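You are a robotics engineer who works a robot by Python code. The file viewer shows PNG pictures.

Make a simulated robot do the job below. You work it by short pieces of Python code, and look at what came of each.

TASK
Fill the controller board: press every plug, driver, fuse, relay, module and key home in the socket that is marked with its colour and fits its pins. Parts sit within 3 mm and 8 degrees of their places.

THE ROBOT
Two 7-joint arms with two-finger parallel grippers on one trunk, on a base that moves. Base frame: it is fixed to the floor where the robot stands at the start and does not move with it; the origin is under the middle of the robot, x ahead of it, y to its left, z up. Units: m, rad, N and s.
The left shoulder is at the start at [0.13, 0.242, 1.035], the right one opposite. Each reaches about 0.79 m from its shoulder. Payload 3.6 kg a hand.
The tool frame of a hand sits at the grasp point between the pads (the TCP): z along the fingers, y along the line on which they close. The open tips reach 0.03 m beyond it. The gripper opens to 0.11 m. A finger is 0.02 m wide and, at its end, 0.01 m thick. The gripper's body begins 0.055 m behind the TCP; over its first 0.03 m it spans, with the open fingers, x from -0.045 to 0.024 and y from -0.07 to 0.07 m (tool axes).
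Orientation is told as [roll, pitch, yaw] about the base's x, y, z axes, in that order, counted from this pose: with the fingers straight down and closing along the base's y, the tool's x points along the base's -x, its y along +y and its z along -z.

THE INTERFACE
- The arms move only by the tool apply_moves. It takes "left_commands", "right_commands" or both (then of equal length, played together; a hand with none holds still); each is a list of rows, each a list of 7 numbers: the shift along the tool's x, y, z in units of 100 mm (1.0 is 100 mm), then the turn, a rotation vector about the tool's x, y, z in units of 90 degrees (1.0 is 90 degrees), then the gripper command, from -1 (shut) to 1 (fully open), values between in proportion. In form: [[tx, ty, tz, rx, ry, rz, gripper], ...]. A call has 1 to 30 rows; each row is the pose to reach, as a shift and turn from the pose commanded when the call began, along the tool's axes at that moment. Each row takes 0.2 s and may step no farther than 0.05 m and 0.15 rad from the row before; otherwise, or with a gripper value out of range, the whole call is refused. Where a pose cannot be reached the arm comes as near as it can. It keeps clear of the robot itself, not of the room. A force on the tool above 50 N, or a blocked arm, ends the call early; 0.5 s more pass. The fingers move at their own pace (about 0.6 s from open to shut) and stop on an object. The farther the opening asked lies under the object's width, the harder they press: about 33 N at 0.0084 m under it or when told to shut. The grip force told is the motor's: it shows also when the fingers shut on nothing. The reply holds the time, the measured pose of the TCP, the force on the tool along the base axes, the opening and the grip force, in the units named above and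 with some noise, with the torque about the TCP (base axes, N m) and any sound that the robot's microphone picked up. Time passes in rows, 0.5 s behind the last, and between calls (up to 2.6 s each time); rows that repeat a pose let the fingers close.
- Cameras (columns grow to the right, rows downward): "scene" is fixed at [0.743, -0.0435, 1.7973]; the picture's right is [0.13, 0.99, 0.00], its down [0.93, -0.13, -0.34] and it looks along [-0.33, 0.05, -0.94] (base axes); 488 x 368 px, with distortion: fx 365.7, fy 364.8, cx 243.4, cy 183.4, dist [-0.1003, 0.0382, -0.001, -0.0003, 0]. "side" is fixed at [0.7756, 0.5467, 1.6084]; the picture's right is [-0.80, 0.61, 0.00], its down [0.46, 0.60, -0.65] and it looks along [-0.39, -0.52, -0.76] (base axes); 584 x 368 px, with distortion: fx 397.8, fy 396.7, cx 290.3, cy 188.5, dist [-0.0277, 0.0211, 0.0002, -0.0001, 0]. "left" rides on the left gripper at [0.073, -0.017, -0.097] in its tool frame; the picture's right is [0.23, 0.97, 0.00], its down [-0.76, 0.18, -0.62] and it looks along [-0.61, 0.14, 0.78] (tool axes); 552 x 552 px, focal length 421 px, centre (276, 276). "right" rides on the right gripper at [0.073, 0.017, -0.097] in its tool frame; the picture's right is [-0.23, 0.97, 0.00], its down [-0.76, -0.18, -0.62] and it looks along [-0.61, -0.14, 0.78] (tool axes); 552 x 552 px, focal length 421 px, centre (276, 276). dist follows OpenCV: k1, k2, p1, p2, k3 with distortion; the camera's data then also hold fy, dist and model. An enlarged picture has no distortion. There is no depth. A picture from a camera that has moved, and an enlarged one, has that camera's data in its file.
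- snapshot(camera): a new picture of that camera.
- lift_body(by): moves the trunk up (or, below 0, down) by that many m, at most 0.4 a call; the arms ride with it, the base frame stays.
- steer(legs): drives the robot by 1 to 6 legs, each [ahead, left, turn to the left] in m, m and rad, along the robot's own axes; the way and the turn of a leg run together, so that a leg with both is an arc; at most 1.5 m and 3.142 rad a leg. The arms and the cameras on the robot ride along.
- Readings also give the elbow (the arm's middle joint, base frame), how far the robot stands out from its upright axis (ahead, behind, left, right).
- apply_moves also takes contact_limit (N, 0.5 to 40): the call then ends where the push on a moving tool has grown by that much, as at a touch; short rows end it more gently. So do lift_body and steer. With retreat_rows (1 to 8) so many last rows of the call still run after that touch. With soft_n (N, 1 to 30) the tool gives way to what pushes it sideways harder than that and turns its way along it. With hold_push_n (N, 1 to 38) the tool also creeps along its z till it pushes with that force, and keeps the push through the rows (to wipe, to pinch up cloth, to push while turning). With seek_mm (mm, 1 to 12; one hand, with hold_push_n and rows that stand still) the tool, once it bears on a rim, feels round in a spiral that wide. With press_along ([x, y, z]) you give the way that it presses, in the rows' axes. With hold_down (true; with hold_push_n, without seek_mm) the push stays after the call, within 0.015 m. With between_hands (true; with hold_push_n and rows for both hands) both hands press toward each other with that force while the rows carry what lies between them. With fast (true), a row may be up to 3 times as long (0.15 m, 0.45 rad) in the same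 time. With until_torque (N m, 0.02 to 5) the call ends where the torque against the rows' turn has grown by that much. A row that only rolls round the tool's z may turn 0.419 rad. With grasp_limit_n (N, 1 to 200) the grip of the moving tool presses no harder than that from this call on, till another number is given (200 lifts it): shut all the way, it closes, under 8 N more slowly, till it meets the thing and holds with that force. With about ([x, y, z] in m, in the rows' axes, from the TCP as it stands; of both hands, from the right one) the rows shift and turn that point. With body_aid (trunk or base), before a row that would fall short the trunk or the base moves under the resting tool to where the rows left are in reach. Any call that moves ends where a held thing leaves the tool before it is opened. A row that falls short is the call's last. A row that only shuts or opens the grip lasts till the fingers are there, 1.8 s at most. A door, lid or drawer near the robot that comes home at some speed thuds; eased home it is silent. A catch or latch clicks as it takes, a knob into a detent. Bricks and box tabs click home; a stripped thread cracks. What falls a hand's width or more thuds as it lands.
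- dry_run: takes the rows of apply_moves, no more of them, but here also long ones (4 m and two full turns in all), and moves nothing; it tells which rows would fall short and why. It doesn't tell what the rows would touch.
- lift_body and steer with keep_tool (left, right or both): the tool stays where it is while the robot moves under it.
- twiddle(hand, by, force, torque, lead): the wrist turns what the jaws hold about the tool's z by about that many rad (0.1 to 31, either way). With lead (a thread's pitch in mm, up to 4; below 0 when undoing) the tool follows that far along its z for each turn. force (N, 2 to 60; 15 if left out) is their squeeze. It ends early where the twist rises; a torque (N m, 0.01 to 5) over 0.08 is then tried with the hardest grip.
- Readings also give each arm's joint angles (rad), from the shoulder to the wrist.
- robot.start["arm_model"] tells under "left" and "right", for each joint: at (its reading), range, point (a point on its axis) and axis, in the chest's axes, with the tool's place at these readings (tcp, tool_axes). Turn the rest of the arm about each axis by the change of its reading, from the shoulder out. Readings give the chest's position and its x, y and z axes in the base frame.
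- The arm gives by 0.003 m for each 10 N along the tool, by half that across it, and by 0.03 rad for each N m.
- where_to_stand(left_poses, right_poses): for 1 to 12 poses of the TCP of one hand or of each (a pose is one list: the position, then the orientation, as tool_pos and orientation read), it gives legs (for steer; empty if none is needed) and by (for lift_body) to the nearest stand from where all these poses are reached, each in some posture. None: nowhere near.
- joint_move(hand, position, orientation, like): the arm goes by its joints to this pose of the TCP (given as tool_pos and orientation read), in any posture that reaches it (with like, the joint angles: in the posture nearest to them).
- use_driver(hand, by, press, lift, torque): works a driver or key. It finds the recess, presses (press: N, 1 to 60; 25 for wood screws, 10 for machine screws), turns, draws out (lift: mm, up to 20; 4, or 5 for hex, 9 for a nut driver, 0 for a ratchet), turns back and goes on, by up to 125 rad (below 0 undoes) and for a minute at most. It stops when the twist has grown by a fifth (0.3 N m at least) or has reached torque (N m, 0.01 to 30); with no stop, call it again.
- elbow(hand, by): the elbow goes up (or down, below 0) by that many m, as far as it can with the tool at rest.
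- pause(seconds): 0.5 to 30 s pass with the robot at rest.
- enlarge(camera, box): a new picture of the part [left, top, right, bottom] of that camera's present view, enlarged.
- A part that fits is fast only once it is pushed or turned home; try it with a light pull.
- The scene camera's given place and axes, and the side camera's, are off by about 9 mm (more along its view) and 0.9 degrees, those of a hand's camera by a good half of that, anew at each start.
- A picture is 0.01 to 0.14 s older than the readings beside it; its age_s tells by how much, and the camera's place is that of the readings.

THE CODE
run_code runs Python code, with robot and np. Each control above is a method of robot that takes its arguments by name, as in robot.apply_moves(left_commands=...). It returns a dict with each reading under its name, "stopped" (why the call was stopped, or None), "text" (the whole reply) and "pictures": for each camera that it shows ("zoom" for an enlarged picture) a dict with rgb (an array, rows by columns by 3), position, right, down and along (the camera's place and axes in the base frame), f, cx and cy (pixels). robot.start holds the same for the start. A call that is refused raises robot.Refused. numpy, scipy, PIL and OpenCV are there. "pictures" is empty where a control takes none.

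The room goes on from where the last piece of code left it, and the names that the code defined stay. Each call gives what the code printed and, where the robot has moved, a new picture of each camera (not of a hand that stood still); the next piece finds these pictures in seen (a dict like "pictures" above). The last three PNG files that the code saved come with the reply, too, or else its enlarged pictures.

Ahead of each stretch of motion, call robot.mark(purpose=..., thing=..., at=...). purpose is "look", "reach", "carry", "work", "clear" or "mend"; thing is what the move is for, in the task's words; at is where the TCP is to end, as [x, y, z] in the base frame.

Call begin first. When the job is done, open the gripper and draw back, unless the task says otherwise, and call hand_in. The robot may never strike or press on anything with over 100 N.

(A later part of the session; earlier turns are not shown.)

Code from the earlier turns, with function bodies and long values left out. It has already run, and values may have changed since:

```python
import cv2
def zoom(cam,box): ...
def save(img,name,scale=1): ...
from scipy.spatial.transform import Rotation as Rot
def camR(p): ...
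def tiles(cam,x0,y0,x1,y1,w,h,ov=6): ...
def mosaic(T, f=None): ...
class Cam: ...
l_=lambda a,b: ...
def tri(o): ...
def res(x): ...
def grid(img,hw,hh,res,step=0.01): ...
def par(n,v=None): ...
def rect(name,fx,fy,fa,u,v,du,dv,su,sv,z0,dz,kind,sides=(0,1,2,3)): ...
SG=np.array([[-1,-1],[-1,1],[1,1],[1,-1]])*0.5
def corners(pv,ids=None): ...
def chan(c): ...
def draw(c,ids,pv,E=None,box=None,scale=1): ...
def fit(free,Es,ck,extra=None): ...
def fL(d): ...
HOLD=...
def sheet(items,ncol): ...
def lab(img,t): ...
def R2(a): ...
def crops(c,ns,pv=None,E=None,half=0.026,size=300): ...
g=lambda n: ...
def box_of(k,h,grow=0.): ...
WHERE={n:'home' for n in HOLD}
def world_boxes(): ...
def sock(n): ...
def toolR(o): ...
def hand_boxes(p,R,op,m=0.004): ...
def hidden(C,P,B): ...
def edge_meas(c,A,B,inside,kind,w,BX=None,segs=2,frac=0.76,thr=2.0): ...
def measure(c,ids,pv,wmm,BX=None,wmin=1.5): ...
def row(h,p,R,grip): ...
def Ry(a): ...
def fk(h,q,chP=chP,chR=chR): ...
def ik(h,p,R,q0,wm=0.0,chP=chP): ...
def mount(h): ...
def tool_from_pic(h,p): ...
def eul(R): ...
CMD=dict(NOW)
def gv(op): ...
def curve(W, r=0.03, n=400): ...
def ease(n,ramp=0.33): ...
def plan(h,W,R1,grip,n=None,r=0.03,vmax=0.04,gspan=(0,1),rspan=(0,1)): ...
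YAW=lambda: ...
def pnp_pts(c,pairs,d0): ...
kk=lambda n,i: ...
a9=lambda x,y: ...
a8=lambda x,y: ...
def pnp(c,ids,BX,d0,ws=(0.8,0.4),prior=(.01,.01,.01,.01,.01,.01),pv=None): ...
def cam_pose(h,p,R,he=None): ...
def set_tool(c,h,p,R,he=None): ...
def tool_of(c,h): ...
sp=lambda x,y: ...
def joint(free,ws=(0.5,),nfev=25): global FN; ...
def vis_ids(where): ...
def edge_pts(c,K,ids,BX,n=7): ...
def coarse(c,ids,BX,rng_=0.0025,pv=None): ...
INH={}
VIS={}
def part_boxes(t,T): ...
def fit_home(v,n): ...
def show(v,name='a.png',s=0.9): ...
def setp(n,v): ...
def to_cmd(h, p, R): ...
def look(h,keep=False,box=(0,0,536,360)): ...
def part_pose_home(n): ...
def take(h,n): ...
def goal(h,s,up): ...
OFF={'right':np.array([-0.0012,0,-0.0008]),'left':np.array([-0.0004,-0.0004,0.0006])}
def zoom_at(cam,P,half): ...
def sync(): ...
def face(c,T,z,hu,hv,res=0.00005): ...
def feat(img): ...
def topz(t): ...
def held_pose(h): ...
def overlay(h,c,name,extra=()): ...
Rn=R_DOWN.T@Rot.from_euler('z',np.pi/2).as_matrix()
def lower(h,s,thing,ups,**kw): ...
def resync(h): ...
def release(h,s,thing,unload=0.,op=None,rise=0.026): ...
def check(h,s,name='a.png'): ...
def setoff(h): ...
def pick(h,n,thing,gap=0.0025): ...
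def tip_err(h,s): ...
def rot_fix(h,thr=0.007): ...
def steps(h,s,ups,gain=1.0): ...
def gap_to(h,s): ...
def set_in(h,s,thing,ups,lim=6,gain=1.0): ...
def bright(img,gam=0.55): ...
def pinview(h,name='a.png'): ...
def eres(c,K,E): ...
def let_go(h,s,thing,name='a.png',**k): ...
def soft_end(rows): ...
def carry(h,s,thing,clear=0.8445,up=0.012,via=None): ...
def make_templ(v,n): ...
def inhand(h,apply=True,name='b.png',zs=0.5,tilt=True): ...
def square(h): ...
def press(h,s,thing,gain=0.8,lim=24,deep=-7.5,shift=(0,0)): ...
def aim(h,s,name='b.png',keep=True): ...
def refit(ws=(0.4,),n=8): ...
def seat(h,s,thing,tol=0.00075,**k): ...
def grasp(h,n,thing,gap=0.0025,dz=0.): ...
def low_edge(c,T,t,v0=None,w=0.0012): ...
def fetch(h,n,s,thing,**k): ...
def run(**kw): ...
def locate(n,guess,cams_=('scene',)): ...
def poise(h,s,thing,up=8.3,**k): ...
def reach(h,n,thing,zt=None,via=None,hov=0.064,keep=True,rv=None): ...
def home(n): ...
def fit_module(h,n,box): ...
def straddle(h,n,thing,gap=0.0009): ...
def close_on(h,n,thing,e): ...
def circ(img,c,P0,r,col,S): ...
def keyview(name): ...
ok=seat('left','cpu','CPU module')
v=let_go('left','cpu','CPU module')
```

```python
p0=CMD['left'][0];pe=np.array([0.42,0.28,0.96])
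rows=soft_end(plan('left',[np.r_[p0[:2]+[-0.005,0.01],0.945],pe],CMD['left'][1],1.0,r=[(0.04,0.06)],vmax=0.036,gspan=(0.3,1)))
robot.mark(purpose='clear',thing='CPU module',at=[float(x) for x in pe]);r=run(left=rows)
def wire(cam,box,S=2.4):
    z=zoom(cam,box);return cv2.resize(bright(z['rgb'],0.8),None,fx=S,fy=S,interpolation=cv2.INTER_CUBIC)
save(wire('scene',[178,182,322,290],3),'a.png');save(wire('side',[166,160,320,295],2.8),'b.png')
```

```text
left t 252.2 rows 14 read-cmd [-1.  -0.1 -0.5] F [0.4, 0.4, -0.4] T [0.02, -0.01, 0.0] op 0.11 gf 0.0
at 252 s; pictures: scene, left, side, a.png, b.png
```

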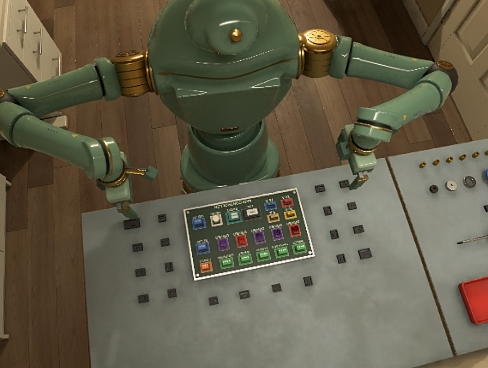

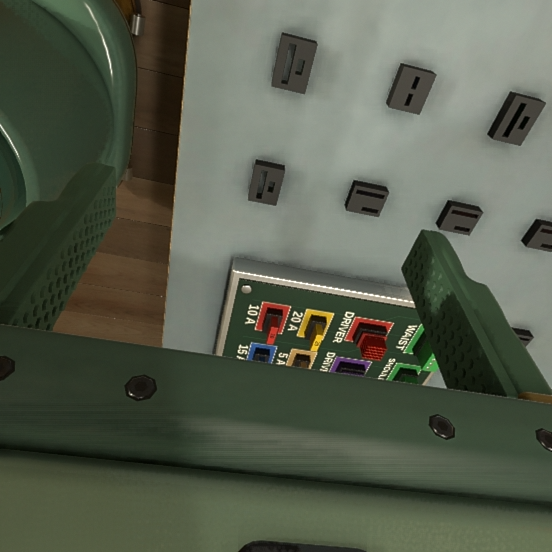

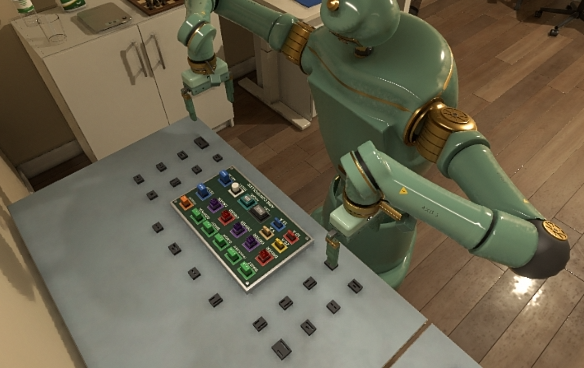

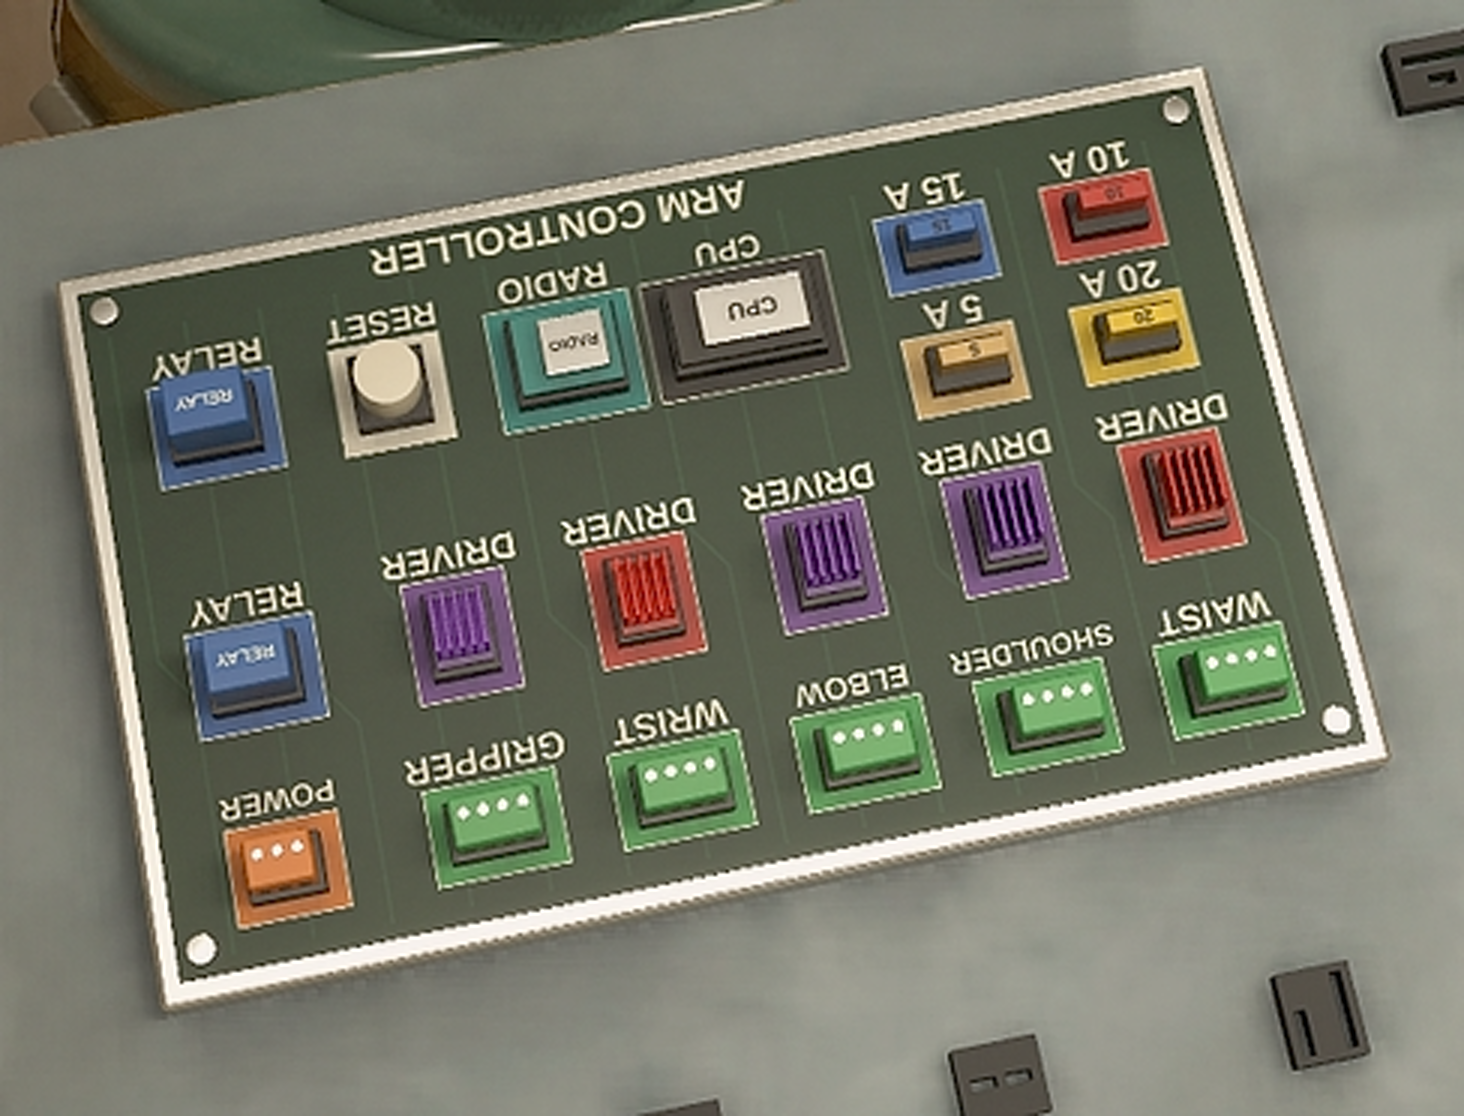

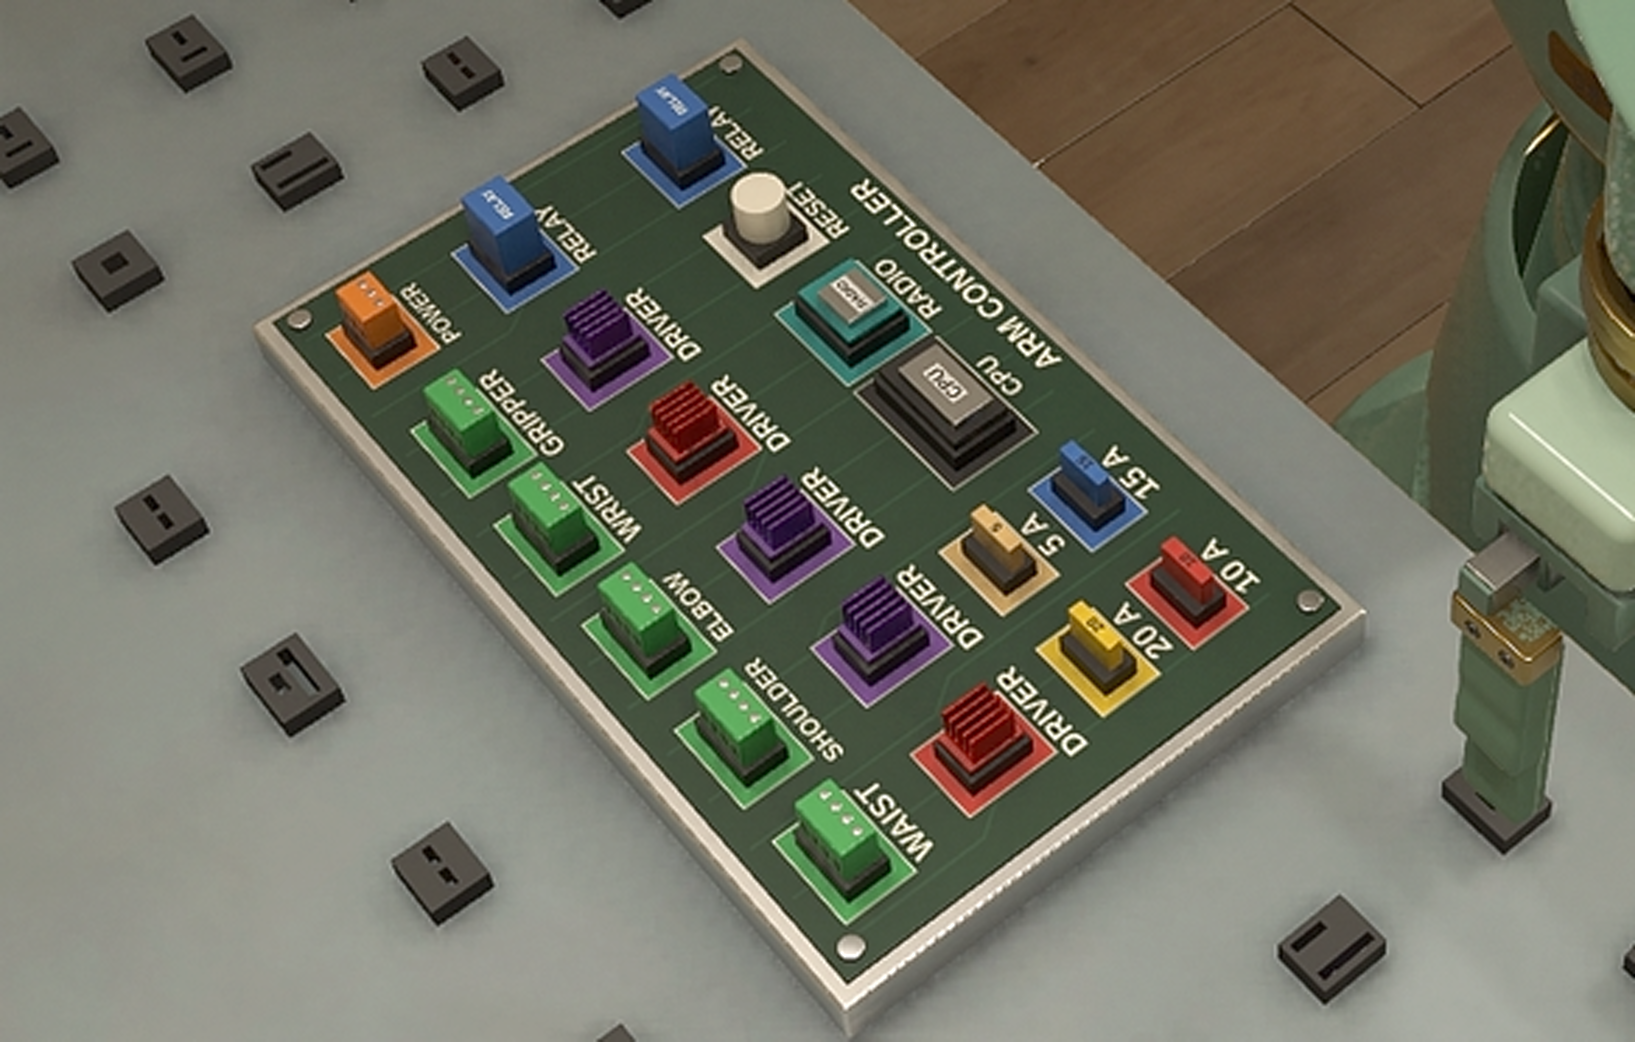

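```python
tl=[];Q=Rot.from_euler('z',g('ba')).as_matrix()
for n,s in WHERE.items():
    if n not in HOLD: continue
    t=HOLD[n][0];p=sock(s);c=zoom_at('side',p+[0,0,0.004],24);H,W=c.rgb.shape[:2];S=1.3
    img=cv2.resize(bright(c.rgb,0.8),None,fx=S,fy=S,interpolation=cv2.INTER_CUBIC)
    if t=='key': circ(img,c,p+[0,0,0.015],0.009,(0,255,255),S)
    else:
        P=np.c_[SG[:,0]*g(t+'.bu'),SG[:,1]*g(t+'.bv'),[g(t+'.bh')]*4]@Q.T+p;cv2.polylines(img,[np.round(((c.proj(P)+.5)*S-.5)*16).astype(np.int32)],True,(0,255,255),1,cv2.LINE_AA,4)
    y0,x0=img.shape[0]//2,img.shape[1]//2;im=np.ascontiguousarray(img[y0-160:y0+160,x0-160:x0+160]);cv2.putText(im,s,(4,18),0,0.6,(255,255,255),2);tl.append(im)
print(len(tl));save(np.vstack([np.hstack(tl[i*5:i*5+5]) for i in range(4)]),'a.png')
```

```text
20
at 252 s; pictures: a.png
```

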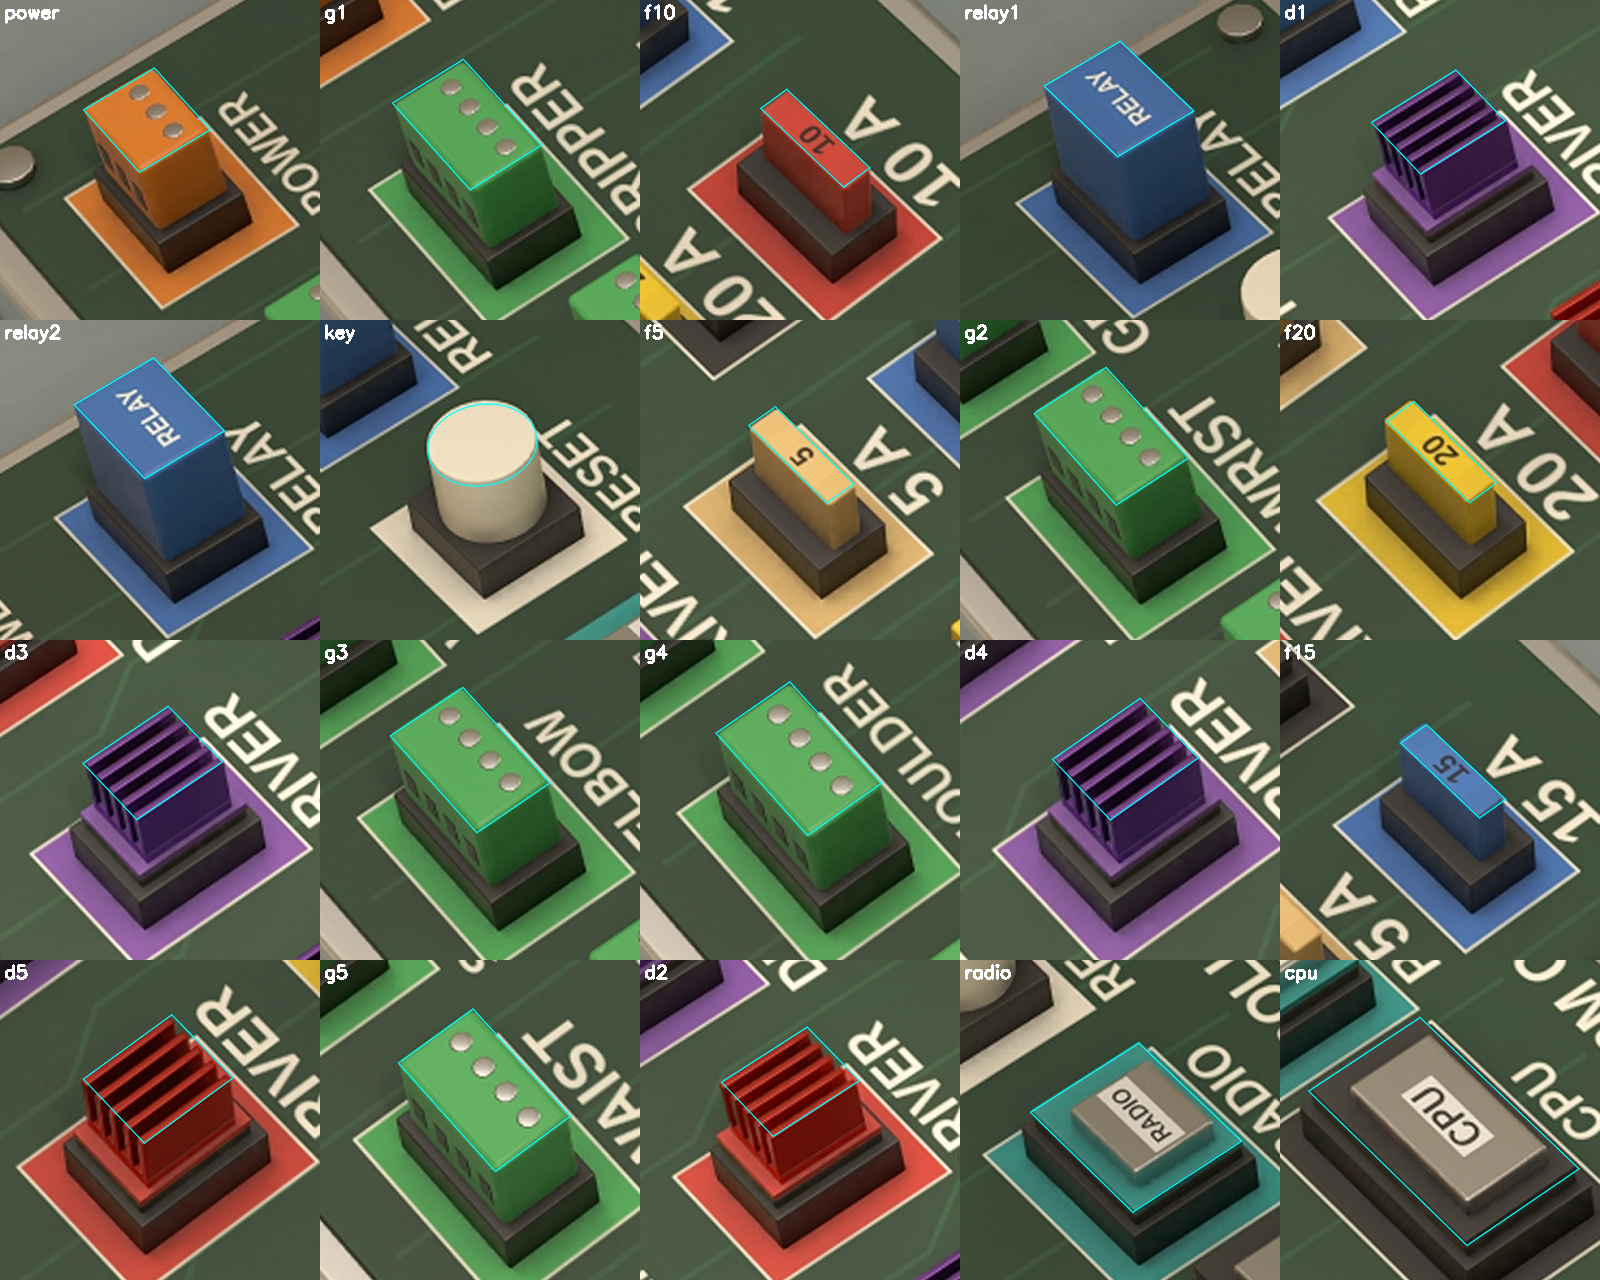

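Request:
hand_in()

```text
Handed in.
```

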